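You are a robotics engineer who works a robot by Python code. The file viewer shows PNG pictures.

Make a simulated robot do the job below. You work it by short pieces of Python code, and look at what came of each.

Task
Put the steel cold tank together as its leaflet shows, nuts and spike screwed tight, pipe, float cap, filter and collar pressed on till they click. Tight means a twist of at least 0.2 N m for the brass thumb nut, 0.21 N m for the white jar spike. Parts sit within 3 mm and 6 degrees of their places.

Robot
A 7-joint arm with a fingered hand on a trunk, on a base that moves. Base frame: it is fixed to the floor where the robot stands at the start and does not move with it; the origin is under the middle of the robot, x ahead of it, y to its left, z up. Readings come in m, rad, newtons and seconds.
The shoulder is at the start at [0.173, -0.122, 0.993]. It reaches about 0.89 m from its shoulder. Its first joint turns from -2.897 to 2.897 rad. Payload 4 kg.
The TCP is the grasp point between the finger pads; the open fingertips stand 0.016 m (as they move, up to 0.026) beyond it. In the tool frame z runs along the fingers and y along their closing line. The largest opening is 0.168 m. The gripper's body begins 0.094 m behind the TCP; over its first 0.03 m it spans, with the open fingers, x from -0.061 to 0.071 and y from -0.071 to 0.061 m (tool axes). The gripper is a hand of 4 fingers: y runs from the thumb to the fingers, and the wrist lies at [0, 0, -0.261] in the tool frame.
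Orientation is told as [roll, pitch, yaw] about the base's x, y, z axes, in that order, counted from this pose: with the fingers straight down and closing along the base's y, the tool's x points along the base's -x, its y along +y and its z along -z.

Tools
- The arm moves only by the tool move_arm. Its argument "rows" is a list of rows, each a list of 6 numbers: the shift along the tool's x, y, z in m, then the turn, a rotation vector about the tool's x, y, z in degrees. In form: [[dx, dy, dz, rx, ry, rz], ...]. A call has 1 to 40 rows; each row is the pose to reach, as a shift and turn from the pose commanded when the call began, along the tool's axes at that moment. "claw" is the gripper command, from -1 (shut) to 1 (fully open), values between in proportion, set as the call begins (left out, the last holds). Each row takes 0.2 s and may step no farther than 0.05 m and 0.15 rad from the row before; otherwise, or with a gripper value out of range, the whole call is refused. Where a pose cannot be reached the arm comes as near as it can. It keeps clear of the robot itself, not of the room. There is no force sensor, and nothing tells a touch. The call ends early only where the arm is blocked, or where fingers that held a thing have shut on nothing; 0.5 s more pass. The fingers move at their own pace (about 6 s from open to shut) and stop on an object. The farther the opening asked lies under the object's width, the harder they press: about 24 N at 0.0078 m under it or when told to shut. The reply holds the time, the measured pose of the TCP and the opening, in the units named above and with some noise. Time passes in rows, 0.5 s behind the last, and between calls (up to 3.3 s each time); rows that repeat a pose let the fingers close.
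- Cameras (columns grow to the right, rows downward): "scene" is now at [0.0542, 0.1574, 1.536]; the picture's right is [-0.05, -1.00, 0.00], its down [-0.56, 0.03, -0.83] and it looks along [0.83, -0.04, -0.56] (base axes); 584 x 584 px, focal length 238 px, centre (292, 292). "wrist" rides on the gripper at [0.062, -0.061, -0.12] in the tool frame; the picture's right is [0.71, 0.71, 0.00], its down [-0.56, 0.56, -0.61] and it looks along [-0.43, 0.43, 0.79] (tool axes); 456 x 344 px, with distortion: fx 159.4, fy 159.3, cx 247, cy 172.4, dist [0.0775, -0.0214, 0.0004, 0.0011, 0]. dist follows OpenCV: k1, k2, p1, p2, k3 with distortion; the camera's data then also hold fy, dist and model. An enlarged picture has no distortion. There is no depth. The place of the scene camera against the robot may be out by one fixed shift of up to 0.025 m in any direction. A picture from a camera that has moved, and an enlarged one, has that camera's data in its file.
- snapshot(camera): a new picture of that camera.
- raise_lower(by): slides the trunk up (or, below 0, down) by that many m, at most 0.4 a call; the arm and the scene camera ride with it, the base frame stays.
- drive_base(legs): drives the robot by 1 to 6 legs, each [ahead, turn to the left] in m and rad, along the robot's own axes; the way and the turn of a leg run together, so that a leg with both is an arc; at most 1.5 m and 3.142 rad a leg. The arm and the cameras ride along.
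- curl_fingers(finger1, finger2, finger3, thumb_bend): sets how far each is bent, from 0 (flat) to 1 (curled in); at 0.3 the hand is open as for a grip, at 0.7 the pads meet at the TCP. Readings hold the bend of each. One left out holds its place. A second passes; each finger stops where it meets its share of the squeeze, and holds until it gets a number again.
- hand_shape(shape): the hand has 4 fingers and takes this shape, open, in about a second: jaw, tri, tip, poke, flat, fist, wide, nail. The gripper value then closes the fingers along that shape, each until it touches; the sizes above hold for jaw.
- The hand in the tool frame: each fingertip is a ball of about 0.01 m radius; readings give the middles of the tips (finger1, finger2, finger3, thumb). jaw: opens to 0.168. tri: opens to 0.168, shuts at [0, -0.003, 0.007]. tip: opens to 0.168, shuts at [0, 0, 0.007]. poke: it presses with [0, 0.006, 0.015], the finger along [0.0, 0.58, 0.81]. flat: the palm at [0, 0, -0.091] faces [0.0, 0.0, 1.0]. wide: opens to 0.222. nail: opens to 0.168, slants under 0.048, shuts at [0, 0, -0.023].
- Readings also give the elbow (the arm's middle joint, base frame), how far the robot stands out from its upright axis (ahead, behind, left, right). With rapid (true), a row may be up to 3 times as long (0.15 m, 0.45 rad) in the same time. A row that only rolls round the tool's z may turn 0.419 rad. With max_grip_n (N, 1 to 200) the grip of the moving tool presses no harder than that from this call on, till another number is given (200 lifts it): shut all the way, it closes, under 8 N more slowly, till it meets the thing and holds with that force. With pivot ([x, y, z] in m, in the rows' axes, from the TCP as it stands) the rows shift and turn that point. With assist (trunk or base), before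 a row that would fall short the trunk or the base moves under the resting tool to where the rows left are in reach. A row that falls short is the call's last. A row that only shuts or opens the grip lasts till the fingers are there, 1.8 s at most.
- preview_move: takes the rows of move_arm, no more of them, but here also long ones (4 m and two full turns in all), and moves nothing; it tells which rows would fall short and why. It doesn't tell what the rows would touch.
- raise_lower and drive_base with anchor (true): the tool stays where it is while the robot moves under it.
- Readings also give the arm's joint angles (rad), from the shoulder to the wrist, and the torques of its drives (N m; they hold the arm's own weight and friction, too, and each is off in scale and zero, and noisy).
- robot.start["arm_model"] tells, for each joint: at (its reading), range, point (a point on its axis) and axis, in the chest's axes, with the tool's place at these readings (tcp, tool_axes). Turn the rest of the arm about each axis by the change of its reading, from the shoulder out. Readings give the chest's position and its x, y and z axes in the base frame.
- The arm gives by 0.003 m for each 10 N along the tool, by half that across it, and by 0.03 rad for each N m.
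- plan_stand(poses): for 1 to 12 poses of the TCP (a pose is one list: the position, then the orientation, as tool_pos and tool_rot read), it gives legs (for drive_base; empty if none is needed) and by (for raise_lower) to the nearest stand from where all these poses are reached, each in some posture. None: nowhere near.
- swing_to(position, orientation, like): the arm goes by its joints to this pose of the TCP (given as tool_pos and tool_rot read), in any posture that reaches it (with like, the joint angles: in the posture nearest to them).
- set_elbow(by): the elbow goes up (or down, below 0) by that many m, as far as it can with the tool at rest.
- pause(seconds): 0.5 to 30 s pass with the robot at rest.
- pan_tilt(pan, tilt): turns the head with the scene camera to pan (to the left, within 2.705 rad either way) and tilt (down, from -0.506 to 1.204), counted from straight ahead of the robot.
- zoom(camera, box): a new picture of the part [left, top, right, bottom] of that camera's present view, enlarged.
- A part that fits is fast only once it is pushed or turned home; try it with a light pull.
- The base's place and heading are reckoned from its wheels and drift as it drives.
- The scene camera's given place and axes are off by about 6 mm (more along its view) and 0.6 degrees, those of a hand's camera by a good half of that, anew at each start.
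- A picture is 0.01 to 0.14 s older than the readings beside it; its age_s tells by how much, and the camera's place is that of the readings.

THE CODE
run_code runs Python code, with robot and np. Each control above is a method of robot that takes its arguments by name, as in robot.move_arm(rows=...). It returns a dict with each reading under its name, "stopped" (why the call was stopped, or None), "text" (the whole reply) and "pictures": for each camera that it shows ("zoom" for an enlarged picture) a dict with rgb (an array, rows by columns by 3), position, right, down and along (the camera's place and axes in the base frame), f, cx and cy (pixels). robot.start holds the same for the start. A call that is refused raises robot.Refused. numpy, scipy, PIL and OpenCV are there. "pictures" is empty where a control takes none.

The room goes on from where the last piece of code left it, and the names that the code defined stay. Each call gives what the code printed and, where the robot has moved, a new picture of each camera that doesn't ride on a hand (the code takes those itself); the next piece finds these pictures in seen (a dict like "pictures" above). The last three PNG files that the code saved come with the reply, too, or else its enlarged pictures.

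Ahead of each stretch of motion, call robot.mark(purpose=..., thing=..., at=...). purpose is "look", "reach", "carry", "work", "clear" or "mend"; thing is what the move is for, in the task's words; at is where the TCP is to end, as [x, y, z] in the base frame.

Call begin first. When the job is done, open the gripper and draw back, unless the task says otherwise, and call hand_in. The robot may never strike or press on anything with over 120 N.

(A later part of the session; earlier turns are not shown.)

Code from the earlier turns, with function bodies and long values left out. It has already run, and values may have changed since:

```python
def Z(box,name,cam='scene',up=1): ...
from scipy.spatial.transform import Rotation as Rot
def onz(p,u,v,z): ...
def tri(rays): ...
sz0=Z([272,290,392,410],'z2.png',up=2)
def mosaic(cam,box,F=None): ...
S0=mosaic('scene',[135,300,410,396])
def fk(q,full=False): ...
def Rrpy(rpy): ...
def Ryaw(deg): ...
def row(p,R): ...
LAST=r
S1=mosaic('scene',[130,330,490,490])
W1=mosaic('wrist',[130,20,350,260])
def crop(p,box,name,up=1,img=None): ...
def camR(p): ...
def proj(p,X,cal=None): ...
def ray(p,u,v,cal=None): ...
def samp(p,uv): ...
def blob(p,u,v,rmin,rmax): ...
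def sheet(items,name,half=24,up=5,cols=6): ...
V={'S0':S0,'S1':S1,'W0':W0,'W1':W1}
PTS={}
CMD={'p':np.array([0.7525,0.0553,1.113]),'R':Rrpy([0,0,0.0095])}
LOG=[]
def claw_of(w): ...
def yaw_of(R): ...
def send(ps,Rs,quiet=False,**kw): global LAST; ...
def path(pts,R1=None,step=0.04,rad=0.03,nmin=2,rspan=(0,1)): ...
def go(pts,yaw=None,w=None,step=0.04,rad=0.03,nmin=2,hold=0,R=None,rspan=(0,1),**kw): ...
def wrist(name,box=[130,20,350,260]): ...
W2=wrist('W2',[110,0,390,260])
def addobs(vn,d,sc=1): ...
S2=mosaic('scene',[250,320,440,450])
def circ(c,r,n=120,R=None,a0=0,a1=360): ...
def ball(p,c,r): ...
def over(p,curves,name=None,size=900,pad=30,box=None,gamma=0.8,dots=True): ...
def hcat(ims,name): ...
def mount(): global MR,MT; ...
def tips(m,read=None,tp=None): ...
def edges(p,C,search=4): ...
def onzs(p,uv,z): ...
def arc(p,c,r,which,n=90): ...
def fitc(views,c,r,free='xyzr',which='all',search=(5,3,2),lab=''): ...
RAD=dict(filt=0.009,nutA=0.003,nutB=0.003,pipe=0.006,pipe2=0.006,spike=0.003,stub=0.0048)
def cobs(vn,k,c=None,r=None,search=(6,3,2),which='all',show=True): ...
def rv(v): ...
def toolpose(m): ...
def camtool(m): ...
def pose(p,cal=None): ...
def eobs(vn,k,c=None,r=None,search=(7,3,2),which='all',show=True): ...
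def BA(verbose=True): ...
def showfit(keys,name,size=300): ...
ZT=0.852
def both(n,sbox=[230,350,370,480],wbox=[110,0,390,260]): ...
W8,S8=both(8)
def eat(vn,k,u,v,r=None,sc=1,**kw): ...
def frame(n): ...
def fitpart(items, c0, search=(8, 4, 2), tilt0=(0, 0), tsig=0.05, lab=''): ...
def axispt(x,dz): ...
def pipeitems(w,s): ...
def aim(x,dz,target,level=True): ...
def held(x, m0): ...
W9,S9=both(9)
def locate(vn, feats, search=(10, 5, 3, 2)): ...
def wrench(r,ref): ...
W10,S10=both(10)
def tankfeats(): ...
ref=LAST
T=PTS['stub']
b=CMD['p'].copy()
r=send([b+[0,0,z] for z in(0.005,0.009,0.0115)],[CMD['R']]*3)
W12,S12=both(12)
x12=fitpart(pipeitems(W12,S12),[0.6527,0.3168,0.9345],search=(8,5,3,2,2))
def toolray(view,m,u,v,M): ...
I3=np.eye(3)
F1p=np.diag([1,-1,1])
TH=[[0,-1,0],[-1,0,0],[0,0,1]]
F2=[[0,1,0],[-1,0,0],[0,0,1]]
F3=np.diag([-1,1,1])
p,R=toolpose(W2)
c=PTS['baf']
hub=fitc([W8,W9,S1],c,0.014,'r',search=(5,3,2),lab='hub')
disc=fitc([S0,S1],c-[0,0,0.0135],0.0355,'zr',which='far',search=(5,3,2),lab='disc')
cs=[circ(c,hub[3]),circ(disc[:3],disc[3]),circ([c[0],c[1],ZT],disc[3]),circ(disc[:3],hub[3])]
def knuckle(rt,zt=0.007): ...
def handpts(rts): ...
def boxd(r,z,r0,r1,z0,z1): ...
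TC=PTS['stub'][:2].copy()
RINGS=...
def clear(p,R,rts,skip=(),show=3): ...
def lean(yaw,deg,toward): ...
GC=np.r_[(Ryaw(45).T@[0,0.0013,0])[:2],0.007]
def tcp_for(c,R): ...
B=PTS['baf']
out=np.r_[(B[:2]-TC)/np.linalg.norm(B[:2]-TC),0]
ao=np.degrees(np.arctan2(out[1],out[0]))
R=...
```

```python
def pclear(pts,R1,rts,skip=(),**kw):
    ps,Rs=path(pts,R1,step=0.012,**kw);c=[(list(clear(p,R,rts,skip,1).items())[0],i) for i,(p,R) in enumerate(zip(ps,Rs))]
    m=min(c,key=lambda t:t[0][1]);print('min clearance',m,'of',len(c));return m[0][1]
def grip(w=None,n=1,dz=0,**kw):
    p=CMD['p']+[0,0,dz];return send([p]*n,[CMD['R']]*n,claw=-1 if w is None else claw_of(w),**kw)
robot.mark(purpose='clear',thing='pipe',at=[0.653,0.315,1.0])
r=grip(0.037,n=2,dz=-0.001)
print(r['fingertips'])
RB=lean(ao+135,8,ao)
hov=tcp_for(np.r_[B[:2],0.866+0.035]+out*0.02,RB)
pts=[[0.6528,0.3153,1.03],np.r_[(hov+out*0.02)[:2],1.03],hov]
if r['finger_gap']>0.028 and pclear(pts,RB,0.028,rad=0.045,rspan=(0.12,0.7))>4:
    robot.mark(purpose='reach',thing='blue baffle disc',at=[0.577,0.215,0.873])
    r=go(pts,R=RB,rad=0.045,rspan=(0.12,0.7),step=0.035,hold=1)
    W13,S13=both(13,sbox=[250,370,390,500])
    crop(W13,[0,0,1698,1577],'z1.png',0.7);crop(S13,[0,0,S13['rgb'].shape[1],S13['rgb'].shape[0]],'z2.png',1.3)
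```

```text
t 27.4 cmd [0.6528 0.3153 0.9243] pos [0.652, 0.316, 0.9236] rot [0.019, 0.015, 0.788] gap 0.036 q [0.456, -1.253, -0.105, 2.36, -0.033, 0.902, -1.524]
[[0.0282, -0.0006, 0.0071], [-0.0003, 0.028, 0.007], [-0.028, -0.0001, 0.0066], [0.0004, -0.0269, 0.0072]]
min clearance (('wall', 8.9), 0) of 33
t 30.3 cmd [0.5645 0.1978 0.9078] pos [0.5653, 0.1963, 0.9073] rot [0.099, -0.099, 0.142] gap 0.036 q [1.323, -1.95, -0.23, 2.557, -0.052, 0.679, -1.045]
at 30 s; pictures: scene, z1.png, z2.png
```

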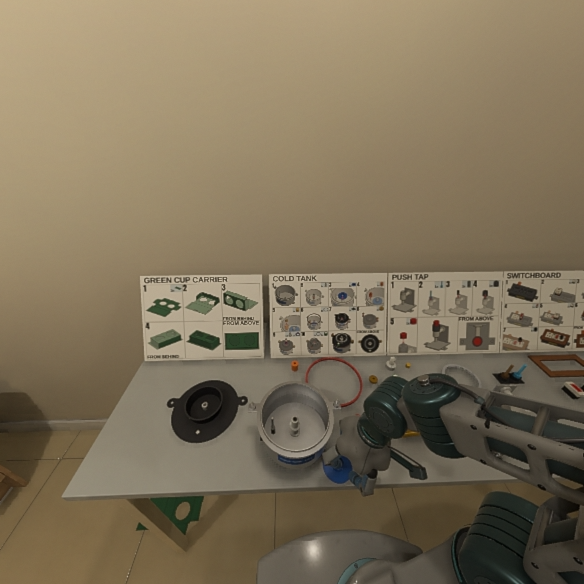

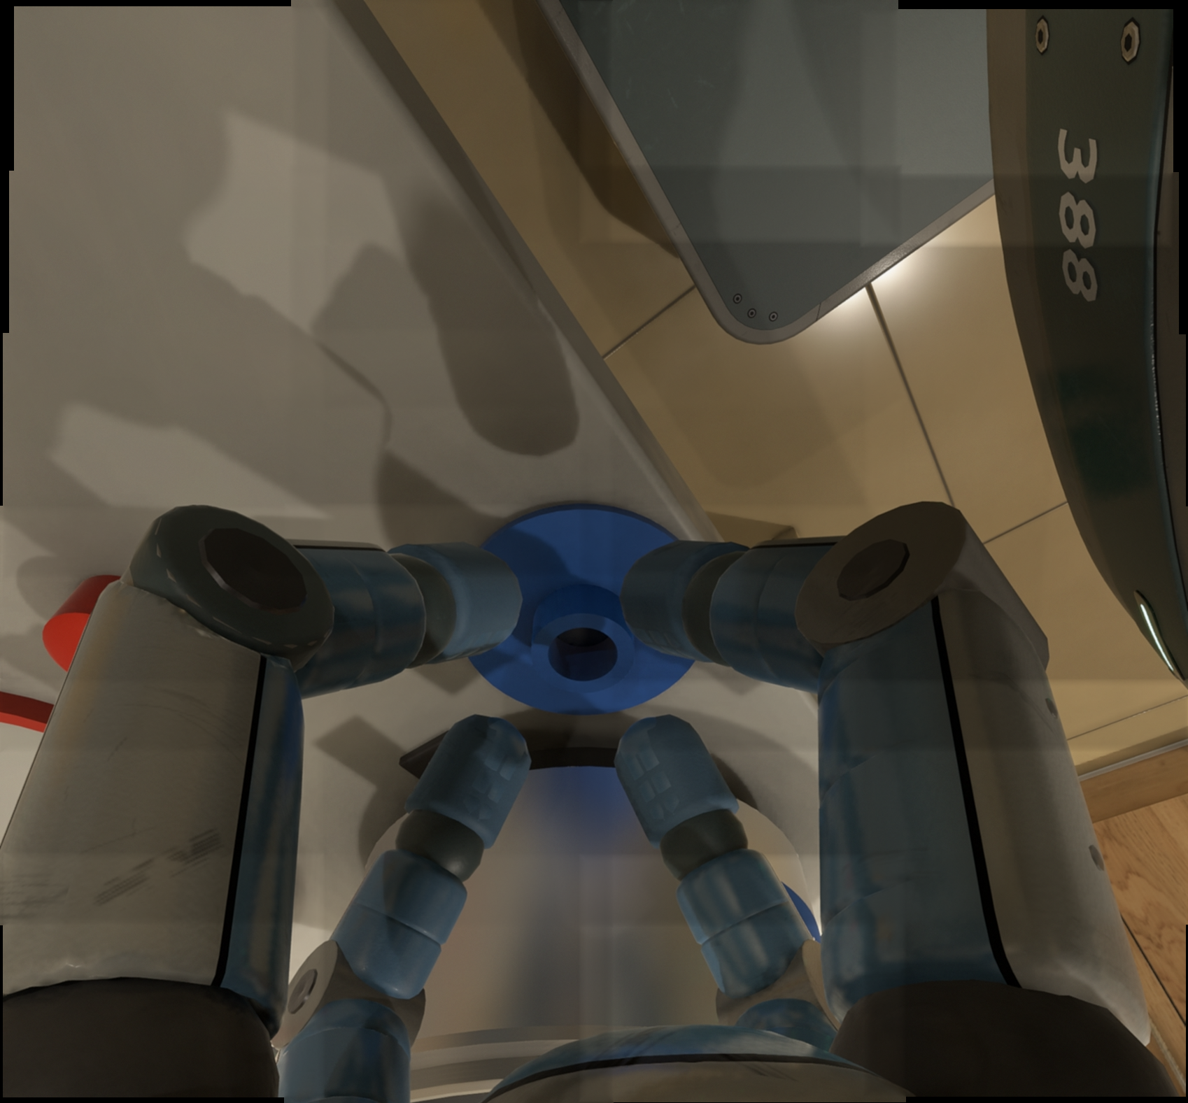

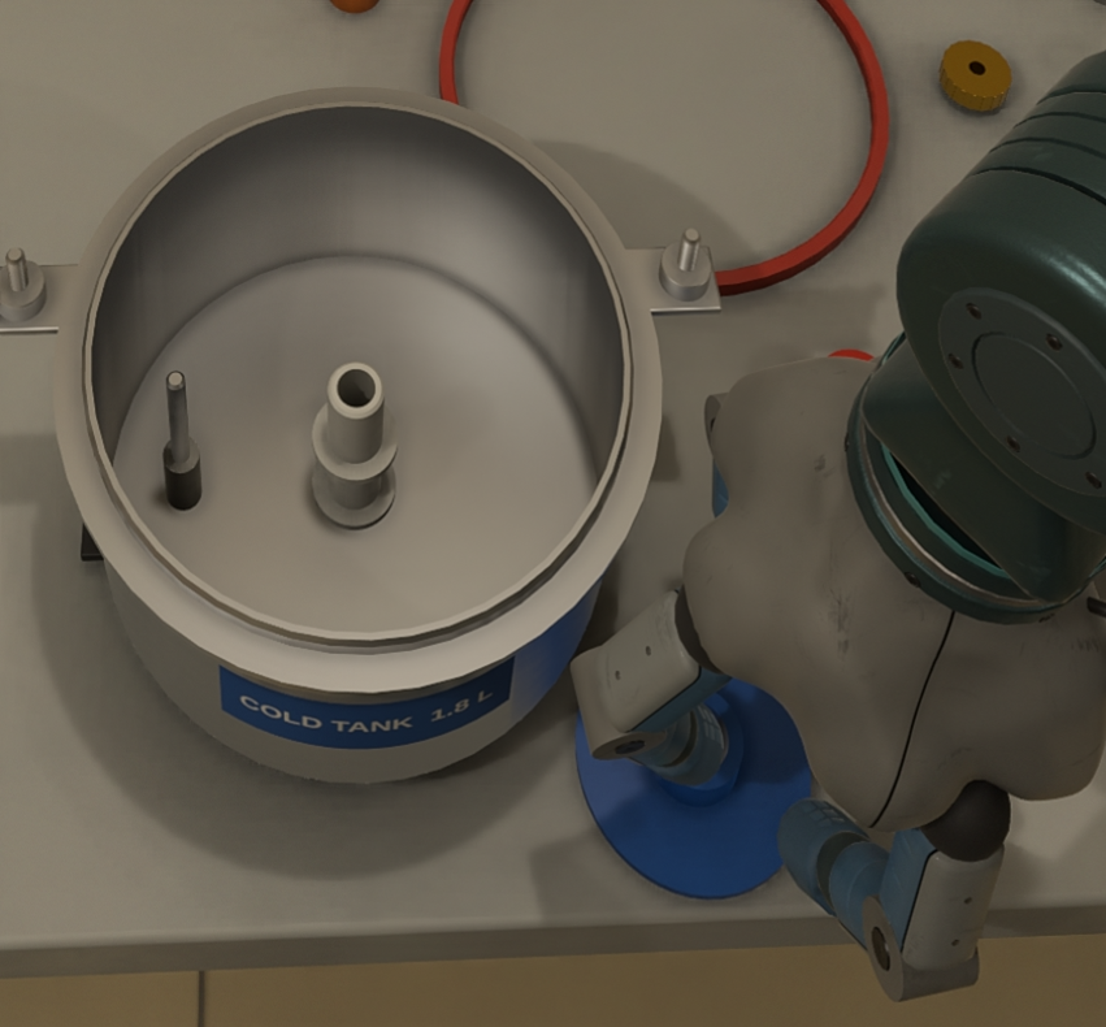

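```python
print(LAST['text'],camtool(W13)[0],yaw_of(camtool(W13)[1]),yaw_of(CMD['R']))
fitc([S13],disc[:3],disc[3],'xy',which=(60,200),search=(3,2),lab='baffle now')
ptop=fitc([S13],[TC[0],TC[1],0.9338],0.00605,'xy',search=(3,2),lab='pipe top')
baffeats=lambda:[(PTS['baf'],RAD['baf'],'all'),(disc[:3],disc[3],(20,90)),(disc[:3],disc[3],(190,280))]
W13['d']=np.r_[0.0015,-0.0015,0,0,0,0];locate('W13',baffeats())
g=tcp_for(np.r_[B[:2],0.866]+out*0.001,RB)
print(robot.preview_move(rows=[row(g,RB)])['text'])
```

```text
time: 30.3
tool_pos: [0.5653, 0.1963, 0.9073]
tool_rot: [0.099, -0.099, 0.142]
finger_gap: 0.036
shape: jaw
bend: [0.61, 0.61, 0.61, 0.62]
fingertips: [[0.0282, -0.0006, 0.0071], [-0.0004, 0.0282, 0.0055], [-0.028, -0.0001, 0.0066], [0.0004, -0.0269, 0.0072]]
joint angles: [1.323, -1.95, -0.23, 2.557, -0.052, 0.679, -1.045]
joint torques: [0.43, 0.69, -4.4, -5.6, -0.24, -0.27, -0.03]
elbow: [0.3597, 0.024, 1.3363]
joints allow a turn about the tool's z of: [4.189, -1.92]
trunk travel left (down, up): [-0.557, 0.033]
robot x, y, heading: [0.2725, 0.2018, 0.011]
stands out: [0.362, 0.262, 0.267, 0.267]
chest position: [0.2765, 0.2008, 1.0731]
chest axes: [[0.9999, 0.0102, 0.0001], [-0.0102, 0.9999, 0.0], [-0.0001, 0.0, 1.0]]
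head pan, tilt: [-0.049, 0.59] [0.56659374 0.19713555 0.90720942] [ 5.67710454 -5.63498246  8.09621757] [ 5.67527051 -5.64763257  8.16017066]
baffle now [576.84 216.14 855.05  35.83] mad 0.01 [87]
pipe top [652.82 316.85 933.8    6.05] mad 0.00 [90]
W13 d [ 2.03 -1.05  0.42 -0.22  0.47 -0.01] [(60, 0.05), (60, 0.01), (58, 0.04)]
every row is in reach
fingertips at the last pose, as now bent (base frame): [[0.549, 0.21, 0.863], [0.572, 0.241, 0.87], [0.604, 0.218, 0.87], [0.58, 0.187, 0.863]]
at 30 s; pictures: scene
```

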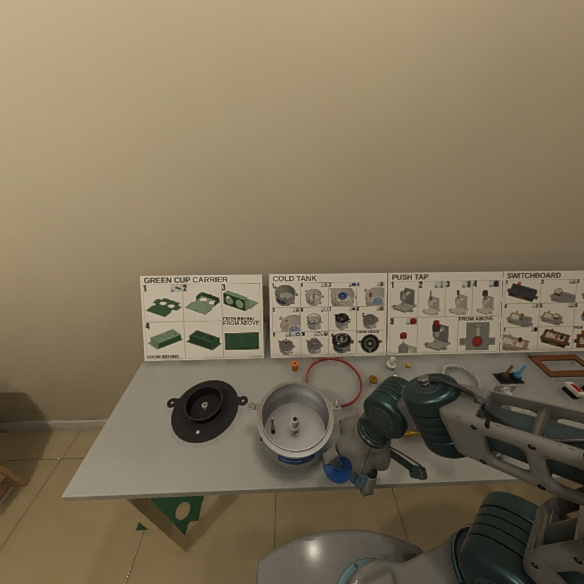

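```python
ref=LAST
cmp_=np.array([-0.0008,0.0004,0])
ps=[tcp_for(np.r_[B[:2],0.8655+dz]+out*o,RB)+cmp_ for dz,o in((0.03,0.0155),(0.023,0.0095),(0.016,0.0045),(0.009,0.002),(0.003,0.001),(0,0.001))]
print([clear(p,RB,0.028,show=1) for p in ps])
r=send(ps,[RB]*6);wrench(r,ref)
W14,S14=both(14,sbox=[250,370,390,500])
locate('W14',[(PTS['baf'],RAD['baf'],'all'),(disc[:3],disc[3],(200,270))])
over(W14,[circ(PTS['baf'],0.014),circ(disc[:3],disc[3])]+[ball(W14,t,0.009) for t in tips(W14)],'z1.png',900,pad=60)
over(S14,[circ(PTS['baf'],0.014),circ(disc[:3],disc[3])]+[ball(S14,t,0.009) for t in tips(W14)],'z2.png',900,pad=90)
print(toolpose(W14)[0]+toolpose(W14)[1]@GC,B)
```

```text
[{'flange': 8.0}, {'flange': 3.9}, {'flange': 1.8}, {'flange': 1.0}, {'flange': 1.5}, {'flange': 2.3}]
t 31.9 cmd [0.575  0.2134 0.8723] pos [0.5746, 0.212, 0.8738] rot [0.101, -0.1, 0.143] gap 0.0369 q [1.466, -2.082, 0.021, 2.454, -0.049, 0.534, -1.065]
  force on hand [ 2.9  0.7 -3.2] moment [0.1  0.84 0.12] pos-cmd [-0.4 -1.4  1.5] tq [0.36, -0.15, -6.03, -4.89, -0.05, -0.35, 0.0]
W14 d [ 2.12  3.22 -5.31  0.04 -0.03  0.  ] [(25, 0.19), (16, 0.14)]
[0.57843658 0.21848465 0.86018914] [0.57771369 0.21566806 0.86803439]
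at 32 s; pictures: scene, z1.png, z2.png
```

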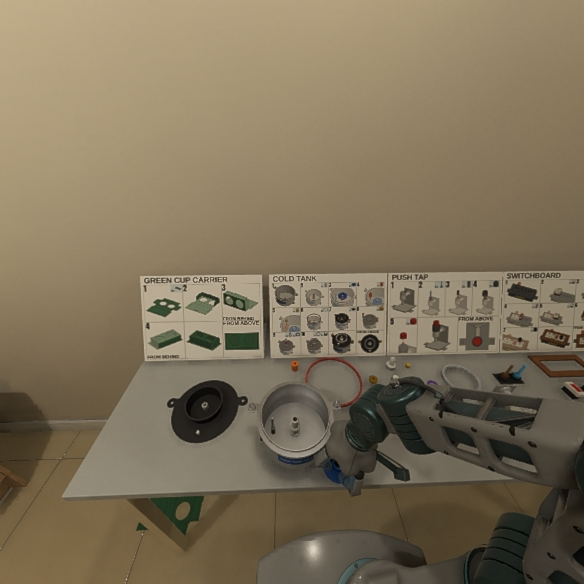

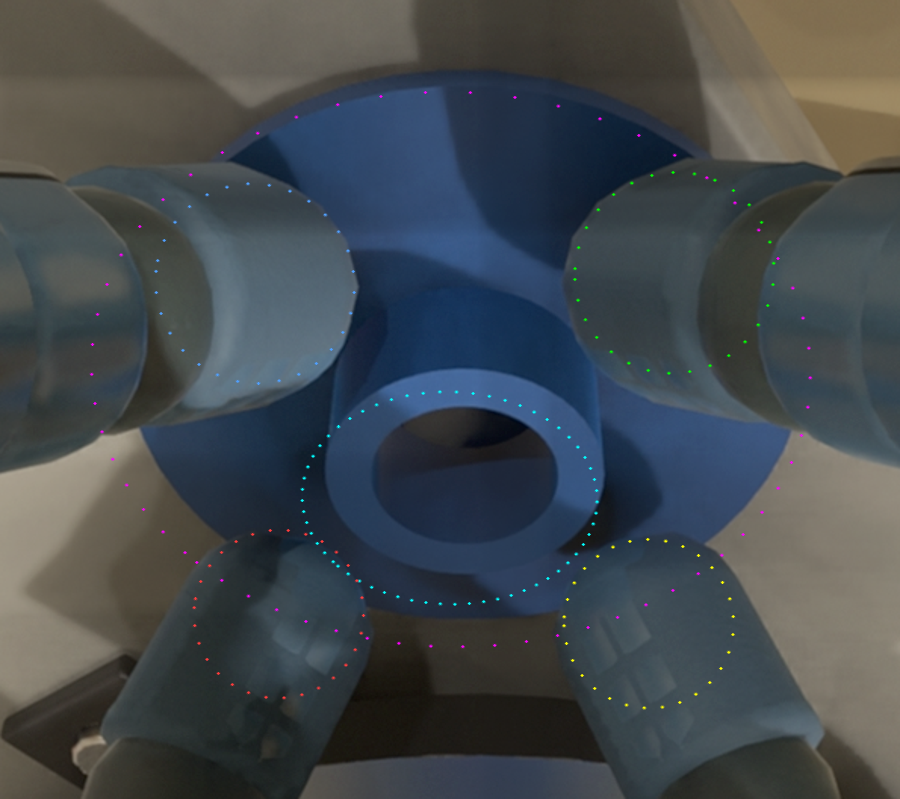

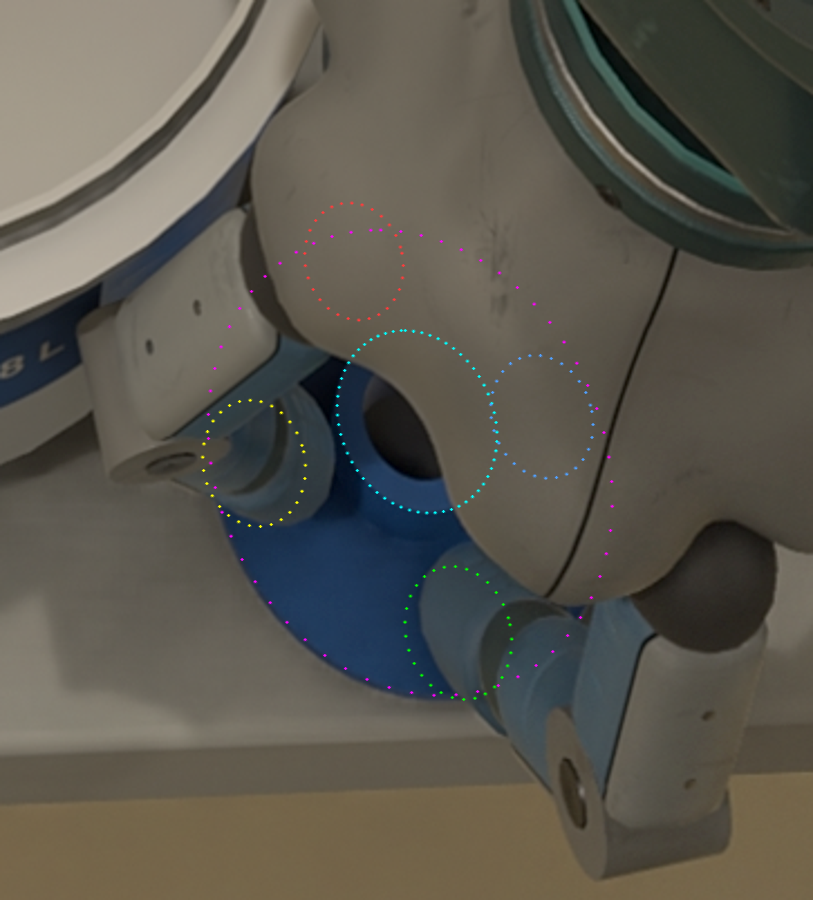

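```python
def init(m):
    c=m['cmd'][0];m['d']=np.r_[((np.array(m['read']['tool_pos'])+[0.0005,-0.0005,0])+camtool(m)[0]+[0,-0.0005,0])/2-c,Rot.from_matrix(Rrpy(m['read']['tool_rot'])@m['cmd'][1].T).as_rotvec()*0.8]
def coarse(p,curves,rng=16):
    # best common pixel shift of projected curves onto image edges
    uv=[proj(p,c) for c in curves];N=[]
    for q in uv:
        T=np.gradient(q,axis=0);T/=np.linalg.norm(T,axis=1)[:,None];N.append(T[:,::-1]*[1,-1])
    uv=np.vstack(uv);N=np.vstack(N);s=np.arange(-rng,rng+.1,1.)
    G=np.stack(np.meshgrid(s,s),-1).reshape(-1,1,2)
    sc=np.sqrt(np.linalg.norm(samp(p,uv+G+N*1.2)-samp(p,uv+G-N*1.2),axis=-1)).mean(1)
    return G[sc.argmax(),0]
def loc(vn,feats,rng=16):
    m=V[vn];init(m);sh=coarse(m,[arc(m,c,r_,w,40) for c,r_,w in feats[:1]],rng);c=feats[0][0]
    o,d=ray(m,*(proj(m,c)+sh));m['d'][:3]+=c-(o+d*np.dot(c-o,d));locate(vn,feats,search=(5,3,2))
loc('W14',[(PTS['baf'],RAD['baf'],'all'),(PTS['baf'],0.014,'all'),(disc[:3],disc[3],(200,270))])
print(toolpose(W14)[0]+toolpose(W14)[1]@GC,B,LAST['fingertips'])
over(S14,[circ(PTS['baf'],0.014),circ(disc[:3],disc[3])]+[ball(S14,t,0.009) for t in tips(W14)],'z2.png',700,pad=60)
```

```text
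W14 d [ 0.92 -0.56  2.51 -0.04 -0.02 -0.  ] [(60, 0.0), (57, 0.0), (58, 0.03)]
[0.57724276 0.21470525 0.86800538] [0.57771369 0.21566806 0.86803439] [[0.0282, -0.0006, 0.0071], [-0.0004, 0.0282, 0.0055], [-0.028, -0.0001, 0.0066], [0.0004, -0.0269, 0.0072]]
at 32 s; pictures: z2.png
```

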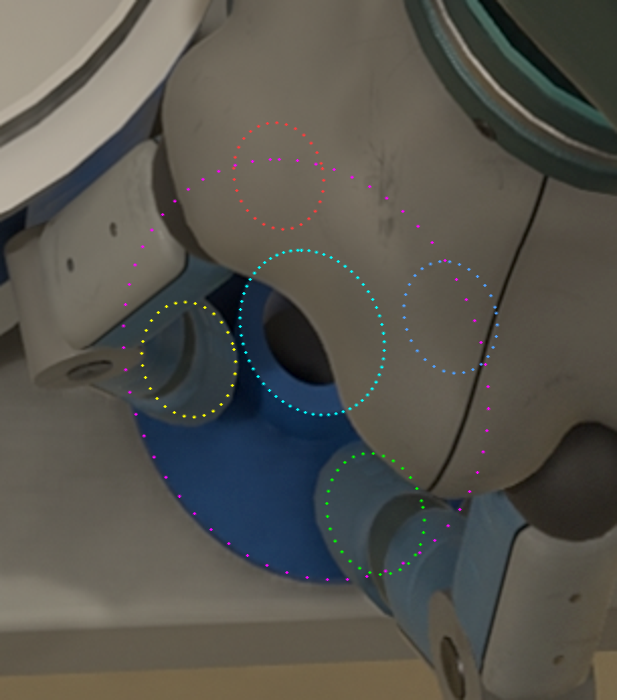

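```python
def greg(q):
    p,R,pts,axs=fk(np.array(q),True);A=np.zeros((7,3))
    for j,(X,upto) in enumerate([(pts[3],3),(pts[5],5),(p-R[:,2]*0.12,7)]):
        for i in range(upto): A[i,j]=9.81*np.cross(axs[i],X-pts[i])[2]
    return A
for i,l in enumerate(LOG): print(i,l[2]['time'],l[2]['joint torques'],((l[2]['tool_pos']-l[0])*1000).round(1))
FREE=[robot.start,W1['read']]+[LOG[i][2] for i in(0,1,2,3,4,6,7,8,11,12)]
def fitg():
    global GM
    A=np.vstack([np.c_[greg(r['joint angles']),np.eye(7)] for r in FREE]);b=np.concatenate([r['joint torques'] for r in FREE]);w=np.tile(1/np.array([.3,.3,.3,.3,.1,.1,.04]),len(FREE))
    GM=np.linalg.lstsq(A*w[:,None],b*w,rcond=None)[0];print(GM.round(2),(A@GM-b).reshape(-1,7).std(0).round(2))
fitg()
def force(r=None):
    r=r or LAST;t=np.c_[greg(r['joint angles']),np.eye(7)]@GM;print('  dtq',(r['joint torques']-t).round(2),end='');return wrench(r,{'joint torques':t})
for i in(9,10,12,13): force(LOG[i][2])
```

```text
0 8.6 [0.03, 0.05, -12.35, -6.75, -0.05, -0.16, 0.04] [-0.3  1.2 -0.3]
1 10.4 [0.54, -0.12, -12.95, -6.22, -0.07, -0.18, -0.01] [ 0.3 -0.1 -1.6]
2 12.3 [0.43, 0.14, -12.72, -6.74, 0.03, -0.11, -0.01] [-1.   0.5 -0.7]
3 13.9 [0.14, 0.37, -13.12, -6.73, -0.07, -0.13, -0.01] [-0.1 -0.7  0.1]
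4 14.6 [0.5, -0.16, -13.04, -6.21, -0.02, -0.15, -0.01] [-1.1  1.6 -0.8]
5 16.2 [0.07, 0.21, -12.92, -6.53, -0.06, -0.07, 0.0] [-1.   1.6 -0.6]
6 20.3 [-0.04, -0.06, -5.2, -6.58, 0.03, -0.06, -0.01] [-3.2  2.1 -0.8]
7 22.2 [0.01, -0.04, -5.94, -6.07, -0.02, 0.04, 0.01] [-1.3  0.2  1.4]
8 23.7 [0.17, 0.11, -6.06, -6.07, -0.01, -0.04, -0.01] [-1.1  1.3  0.1]
9 25.2 [0.52, 0.88, -1.27, -1.28, 0.59, -0.6, -0.01] [-0.4  0.7  7.4]
10 26.0 [1.23, 1.15, -6.76, -6.96, 0.73, 0.15, -0.02] [-1.   0.6 -2.6]
11 27.4 [0.02, 0.21, -5.84, -6.0, -0.12, -0.01, 0.0] [-0.8  0.7 -0.7]
12 30.3 [0.43, 0.69, -4.4, -5.6, -0.24, -0.27, -0.03] [ 0.8 -1.5 -0.5]
13 31.9 [0.36, -0.15, -6.03, -4.89, -0.05, -0.35, 0.0] [-0.4 -1.4  1.5]
[ 2.31  1.33  0.97  0.2   0.14 -0.04 -0.47 -0.04 -0.08 -0.  ] [0.21 0.23 0.18 0.19 0.06 0.07 0.02]
  dtq [ 0.32  0.74  4.7   4.64  0.69 -0.54 -0.01]  force on hand [-2.5  0.7 21.2] moment [-0.09  0.12 -0.01] pos-cmd [ 77.4 102.6  48.9] tq [0.52, 0.88, -1.27, -1.28, 0.59, -0.6, -0.01]
  dtq [ 1.03  1.01 -0.84 -1.    0.83  0.21 -0.02]  force on hand [-2.6  2.6 -4.4] moment [ 0.1  -0.11 -0.02] pos-cmd [ 76.8 102.5  50.4] tq [1.23, 1.15, -6.76, -6.96, 0.73, 0.15, -0.02]
  dtq [ 0.23  0.55 -0.05  0.3  -0.1  -0.01 -0.03]  force on hand [0.1 0.9 0.4] moment [-0.33 -0.05 -0.06] pos-cmd [ -9.7 -17.1  35. ] tq [0.43, 0.69, -4.4, -5.6, -0.24, -0.27, -0.03]
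  dtq [ 0.16 -0.29  0.69  0.39  0.1  -0.09  0.  ]  force on hand [-0.3 -0.3  2.9] moment [0.03 0.12 0.02] pos-cmd [-0.4 -1.4  1.5] tq [0.36, -0.15, -6.03, -4.89, -0.05, -0.35, 0.0]
at 32 s; pictures: none, as the robot has not moved
```

```python
r=grip(None,n=2,dz=0.001,max_grip_n=14);force();print(r['fingertips'],r['bend'])
W15,S15=both(15,sbox=[250,370,390,500])
loc('W15',[(PTS['baf'],RAD['baf'],'all'),(PTS['baf'],0.014,'all'),(disc[:3],disc[3],(200,270))])
hcat([over(v,[circ(PTS['baf'],0.014),circ(disc[:3],disc[3])],None,700,pad=60) for v in(W15,S15)],'z1.png')
```

```text
t 32.8 cmd [0.575  0.2134 0.8733] pos [0.5748, 0.2121, 0.8738] rot [0.101, -0.101, 0.143] gap 0.0226 q [1.466, -2.08, 0.019, 2.456, -0.049, 0.531, -1.065]
  dtq [ 0.17  0.15  0.2   0.61 -0.17  0.02 -0.04]  force on hand [0.6 0.5 1.2] moment [-0.27  0.06 -0.05] pos-cmd [-0.2 -1.3  0.5] tq [0.37, 0.29, -6.5, -4.67, -0.32, -0.24, -0.04]
[[0.0203, 0.0002, 0.0069], [-0.0006, 0.0234, 0.0068], [-0.0222, -0.0002, 0.0073], [0.0001, -0.0212, 0.0073]] [0.64, 0.63, 0.64, 0.65]
W15 d [ 1.32 -0.04  1.52  0.05 -0.1  -0.  ] [(57, 0.03), (46, 0.05), (52, 0.02)]
at 33 s; pictures: scene, z1.png
```

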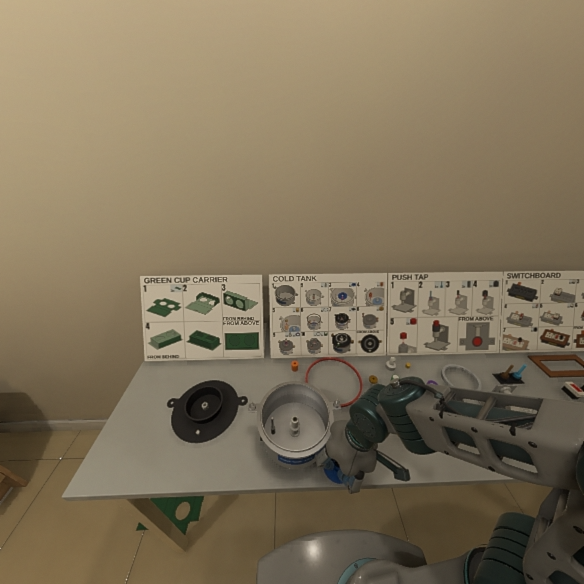

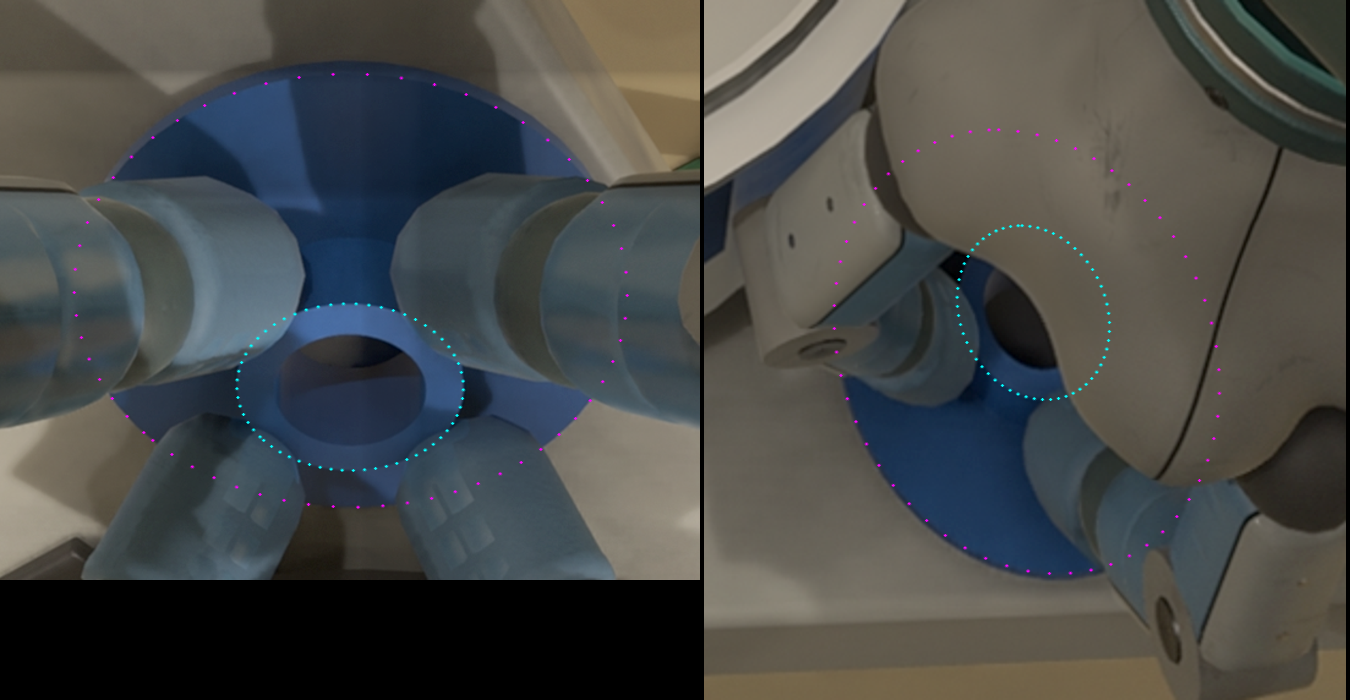

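```python
xb=np.r_[PTS['baf']-W15['d'][:3],0,0]   # part pose against the commanded pose
p0=CMD['p'].copy();Rz=rv([0,0,np.radians(35)]);R1=Rz@CMD['R']
tgt=np.r_[ptop[:2],0.9338+0.0155+0.008]+Rz@(p0-xb[:3])
pts=[p0+[0,0,0.012]+out*0.003,p0+[0,0,0.05]+out*0.03,np.r_[(p0+out*0.03)[:2],1.035],np.r_[tgt[:2],1.035],tgt]
if pclear(pts,R1,0.022,rad=0.04,rspan=(0.4,0.9))>2:
    robot.mark(purpose='carry',thing='blue baffle disc',at=[0.653,0.315,0.928])
    r=go(pts,R=R1,rad=0.04,rspan=(0.4,0.9),step=0.026,hold=1)
    W16,S16=both(16)
    crop(W16,[0,0,1698,1577],'z1.png',0.7);crop(S16,[0,0,S16['rgb'].shape[1],S16['rgb'].shape[0]],'z2.png',1.3)
```

```text
min clearance (('flange', 3.2), 0) of 33
STOPPED time: 34.6
tool_pos: [0.5586, 0.1907, 1.0044]
tool_rot: [0.101, -0.101, 0.143]
finger_gap: 0.0046
shape: jaw
bend: [0.68, 0.69, 0.68, 0.69]
fingertips: [[0.0132, -0.0008, 0.0064], [-0.0006, 0.0123, 0.0076], [-0.0139, -0.0008, 0.0072], [-0.0001, -0.0119, 0.0068]]
joint angles: [1.553, -2.079, -0.314, 2.262, -0.11, 1.059, -1.082]
joint torques: [-0.43, 0.27, -4.06, -6.79, -0.16, -0.33, -0.01]
elbow: [0.3009, 0.0113, 1.3342]
joints allow a turn about the tool's z of: [4.189, -1.92]
trunk travel left (down, up): [-0.557, 0.033]
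robot x, y, heading: [0.2725, 0.2018, 0.011]
stands out: [0.343, 0.262, 0.267, 0.267]
chest position: [0.2756, 0.2005, 1.0734]
chest axes: [[0.9999, 0.0102, 0.0003], [-0.0102, 0.9999, -0.0003], [-0.0003, 0.0003, 1.0]]
head pan, tilt: [-0.049, 0.59]
stopped in row 7: the held thing left the tool; the commanded pose is now the measured one
at 35 s; pictures: scene, z1.png, z2.png
```

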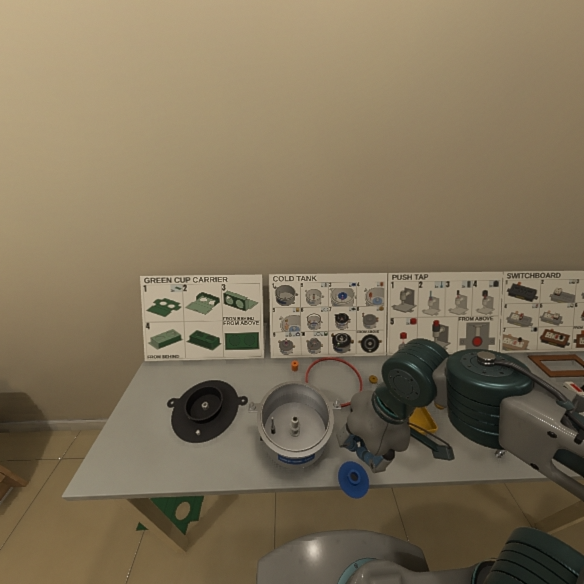

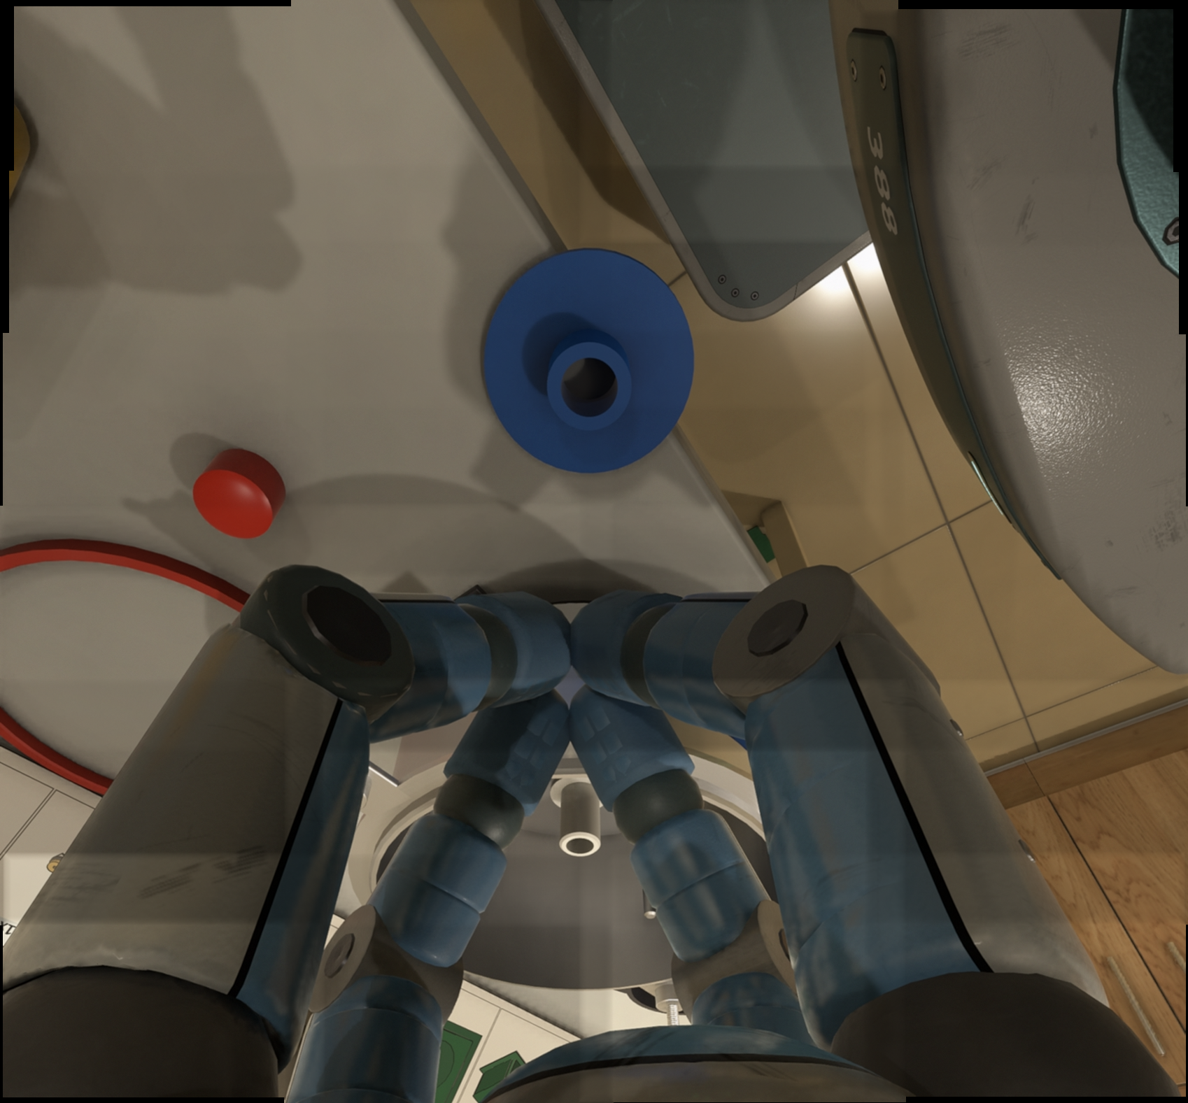

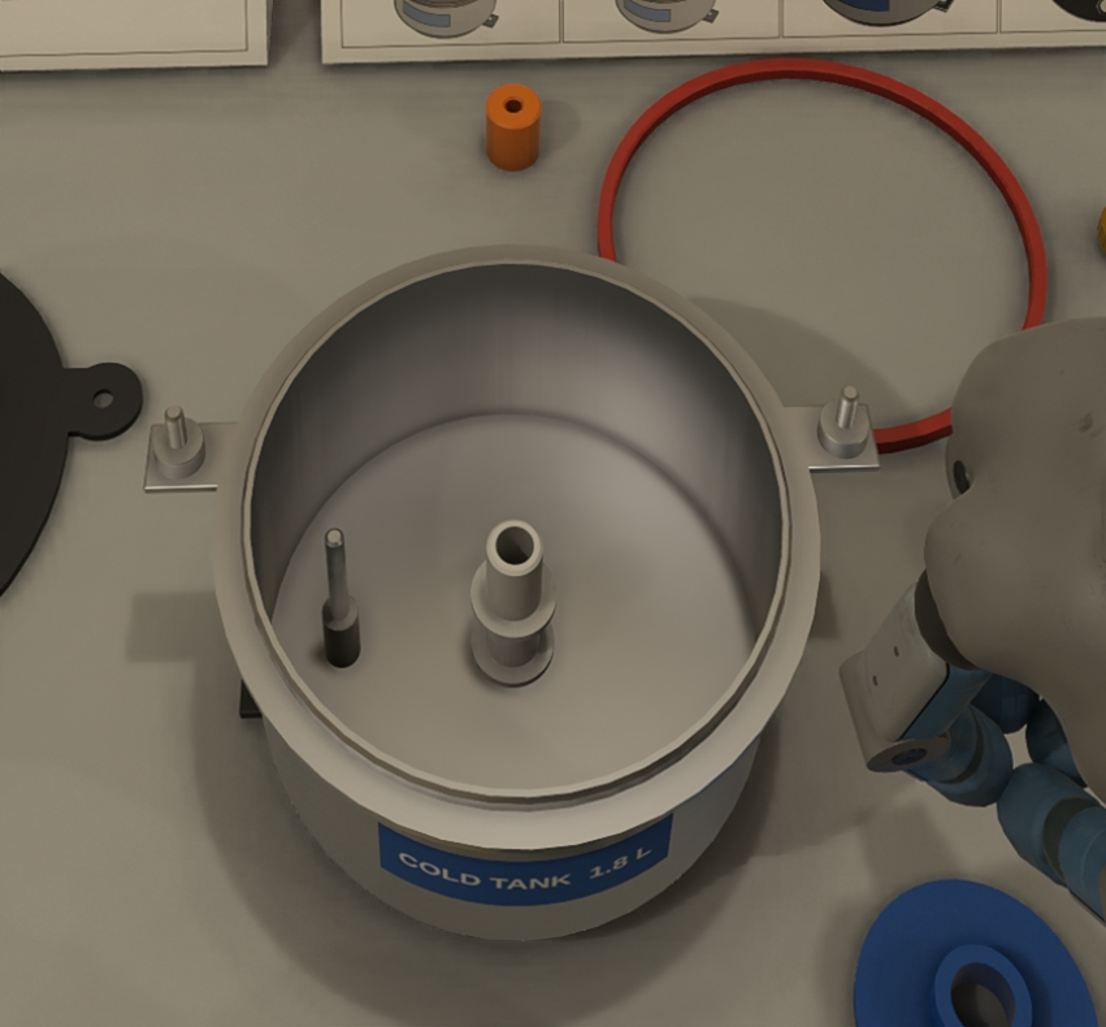

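```python
def resync(m=None):
    CMD['p']=np.array(LAST['tool_pos'])+[0.0005,-0.0005,0];CMD['R']=Rrpy(LAST['tool_rot'])
resync()
W17,S17=both(17,sbox=[250,380,400,520])
c1=onzs(S17,[S17['cx']+(354.5-292)*1446/237.7,S17['cy']+(478-292)*1446/237.7],B[2])[0]
c1=onzs(S17,proj(S17,c1)+coarse(S17,[circ(c1,0.0094,40),circ(c1,0.014,40)]),B[2])[0]
b2=fitc([S17],c1,0.0094,'xyr',search=(3,2),lab='baffle bore');fitc([S17],c1-[0,0,0.013],0.0358,'xyr',which='far',search=(3,2),lab='disc')
B2=b2[:3]
loc('W17',[(B2,0.0094,'all'),(B2,0.014,'all'),(ptop[:3],0.00605,'all')],rng=24)
print(toolpose(W17)[0],yaw_of(toolpose(W17)[1]),yaw_of(RB),camtool(W17)[0])
hcat([over(v,[circ(B2,0.014),circ(B2-[0,0,0.013],0.0358),np.c_[np.full(80,0.536),np.linspace(.12,.26,80),np.full(80,0.8526)]],None,700,pad=30) for v in(W17,S17)],'z1.png')
for yw in(0,8,20):
  print(yw,clear(tcp_for(np.r_[B2[:2],0.865],Ryaw(yw)),Ryaw(yw),0.029),clear(tcp_for(np.r_[B2[:2],0.905],Ryaw(yw)),Ryaw(yw),0.029))
```

```text
baffle bore [549.42 183.74 868.03   9.33] mad 0.01 [90]
disc [549.35 183.73 855.03  35.86] mad 0.00 [90]
W17 d [ 0.87  0.31 -0.53  0.01  0.16 -0.64] [(60, 0.06), (60, 0.06), (60, 0.09)]
[0.55996665 0.19050567 1.00386561] [ 5.78890447 -5.77817692  8.15637682] [ 5.67527051 -5.64763257  8.16017066] [0.55983683 0.19131574 1.0032078 ]
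0 {'flange': 25.7, 'wall': 28.5, 'lugR': 48.0} {'flange': 18.7, 'wall': 28.5, 'lugR': 40.0}
8 {'flange': 30.4, 'wall': 34.8, 'lugR': 46.0} {'flange': 25.0, 'wall': 34.8, 'lugR': 39.7}
20 {'flange': 21.9, 'wall': 23.6, 'lugR': 46.2} {'flange': 13.8, 'wall': 23.6, 'lugR': 39.3}
at 35 s; pictures: z1.png
```

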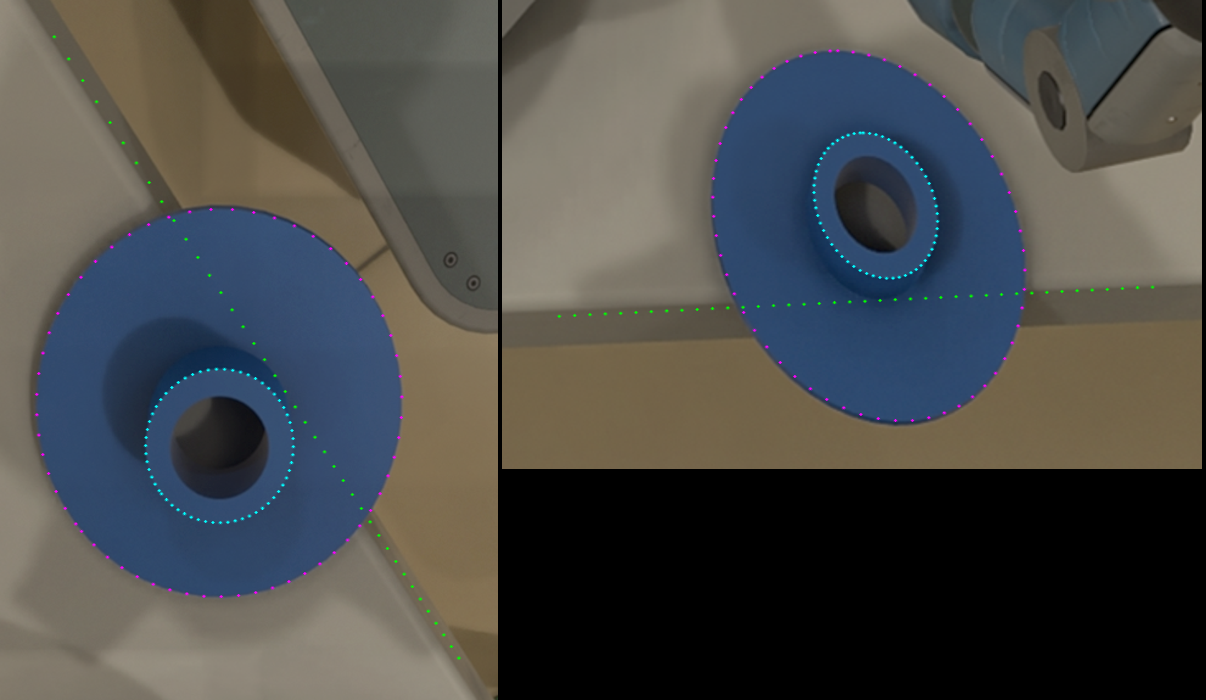

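```python
CMD['p'],CMD['R']=toolpose(W17)
RB2=Ryaw(12)
g=tcp_for(np.r_[B2[:2],0.865],RB2)
print(robot.preview_move(rows=[row(g+[0,0,0.024],RB2),row(g,RB2)])['text'])
robot.mark(purpose='mend',thing='blue baffle disc',at=[float(v) for v in g])
r=go([g+[0,0,0.07],g+[0,0,0.025]],R=RB2,w=0.04,step=0.02,rspan=(0,0.7),hold=1,max_grip_n=200)
W18,S18=both(18,sbox=[290,400,400,520])
bf=lambda c:[(c,0.0094,'all'),(c,0.014,'all'),(c-[0,0,0.013],0.0358,(200,270))]
loc('W18',bf(B2),rng=20)
print(toolpose(W18)[0]+toolpose(W18)[1]@GC,B2)
hcat([over(v,[circ(B2,0.014),circ(B2-[0,0,0.013],0.0358)],None,600,pad=60) for v in(W18,S18)],'z1.png')
```

```text
every row is in reach
fingertips at the last pose, as now bent (base frame): [[0.535, 0.18, 0.865], [0.545, 0.194, 0.865], [0.56, 0.185, 0.865], [0.55, 0.171, 0.865]]
t 36.9 cmd [0.5487 0.1826 0.897 ] pos [0.5466, 0.183, 0.8959] rot [-0.005, 0.0, 0.207] gap 0.0399 q [1.435, -2.091, -0.093, 2.461, 0.003, 0.775, -1.114]
W18 d [-0.11 -0.42  0.6   0.02 -0.06 -0.  ] [(60, 0.02), (55, 0.03), (57, 0.03)]
[0.54930992 0.18332228 0.89059851] [0.54942211 0.1837398  0.86803439]
at 37 s; pictures: scene, z1.png
```

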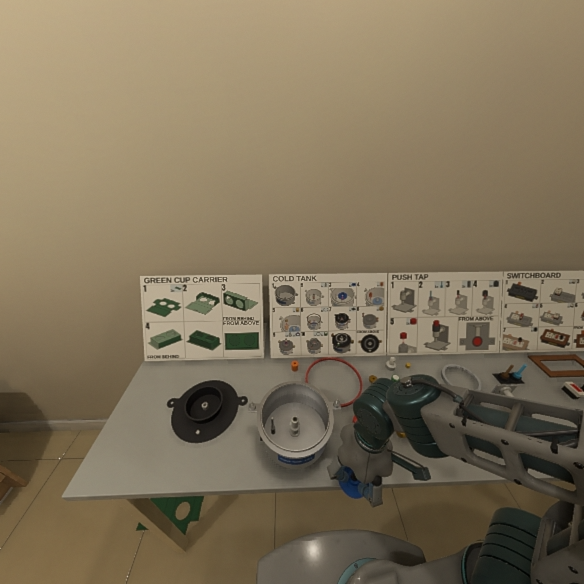

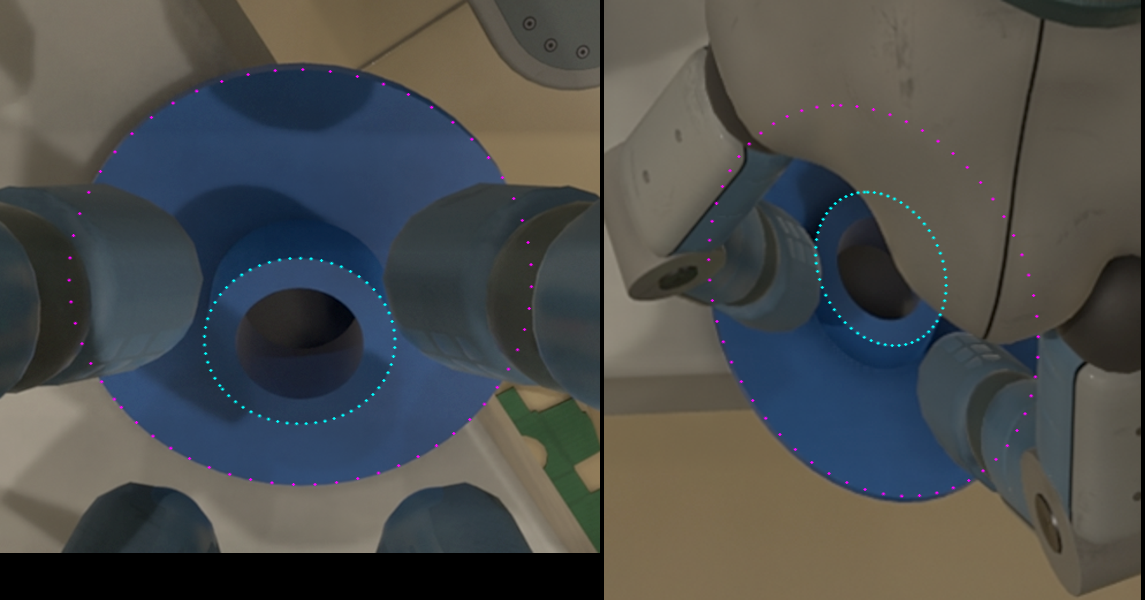

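```python
FREE.append(LAST);fitg()
r=go(g+[0,0.0003,-0.001],step=0.007,w=0.034,hold=1);force()
W19,S19=both(19,sbox=[290,400,400,520])
loc('W19',bf(B2),rng=20)
print(toolpose(W19)[0]+toolpose(W19)[1]@GC,B2,r['fingertips'])
hcat([over(v,[circ(B2,0.014),circ(B2-[0,0,0.013],0.0358)],None,700,pad=40) for v in(W19,S19)],'z1.png')
```

```text
[ 2.28  1.32  1.03  0.16  0.11  0.13 -0.35 -0.04 -0.06  0.  ] [0.23 0.24 0.2  0.19 0.06 0.08 0.02]
t 38.5 cmd [0.5487 0.1829 0.871 ] pos [0.549, 0.1829, 0.8703] rot [-0.003, 0.0, 0.208] gap 0.0337 q [1.417, -2.075, -0.019, 2.499, 0.002, 0.661, -1.11]
  dtq [ 0.32  0.28  0.16  0.52  0.04  0.06 -0.02]  force on hand [0.3 1.  0.9] moment [-0.21  0.03 -0.02] pos-cmd [ 0.3 -0.  -0.7] tq [0.48, 0.39, -5.83, -4.55, 0.0, -0.01, -0.02]
W19 d [ 0.81 -0.39  0.87 -0.   -0.02 -0.  ] [(60, 0.0), (60, 0.01), (60, 0.03)]
[0.55022857 0.18364546 0.86487439] [0.54942211 0.1837398  0.86803439] [[0.0258, -0.0004, 0.0064], [-0.0003, 0.0261, 0.0074], [-0.0264, -0.0004, 0.0072], [0.0001, -0.0249, 0.0067]]
at 39 s; pictures: scene, z1.png
```

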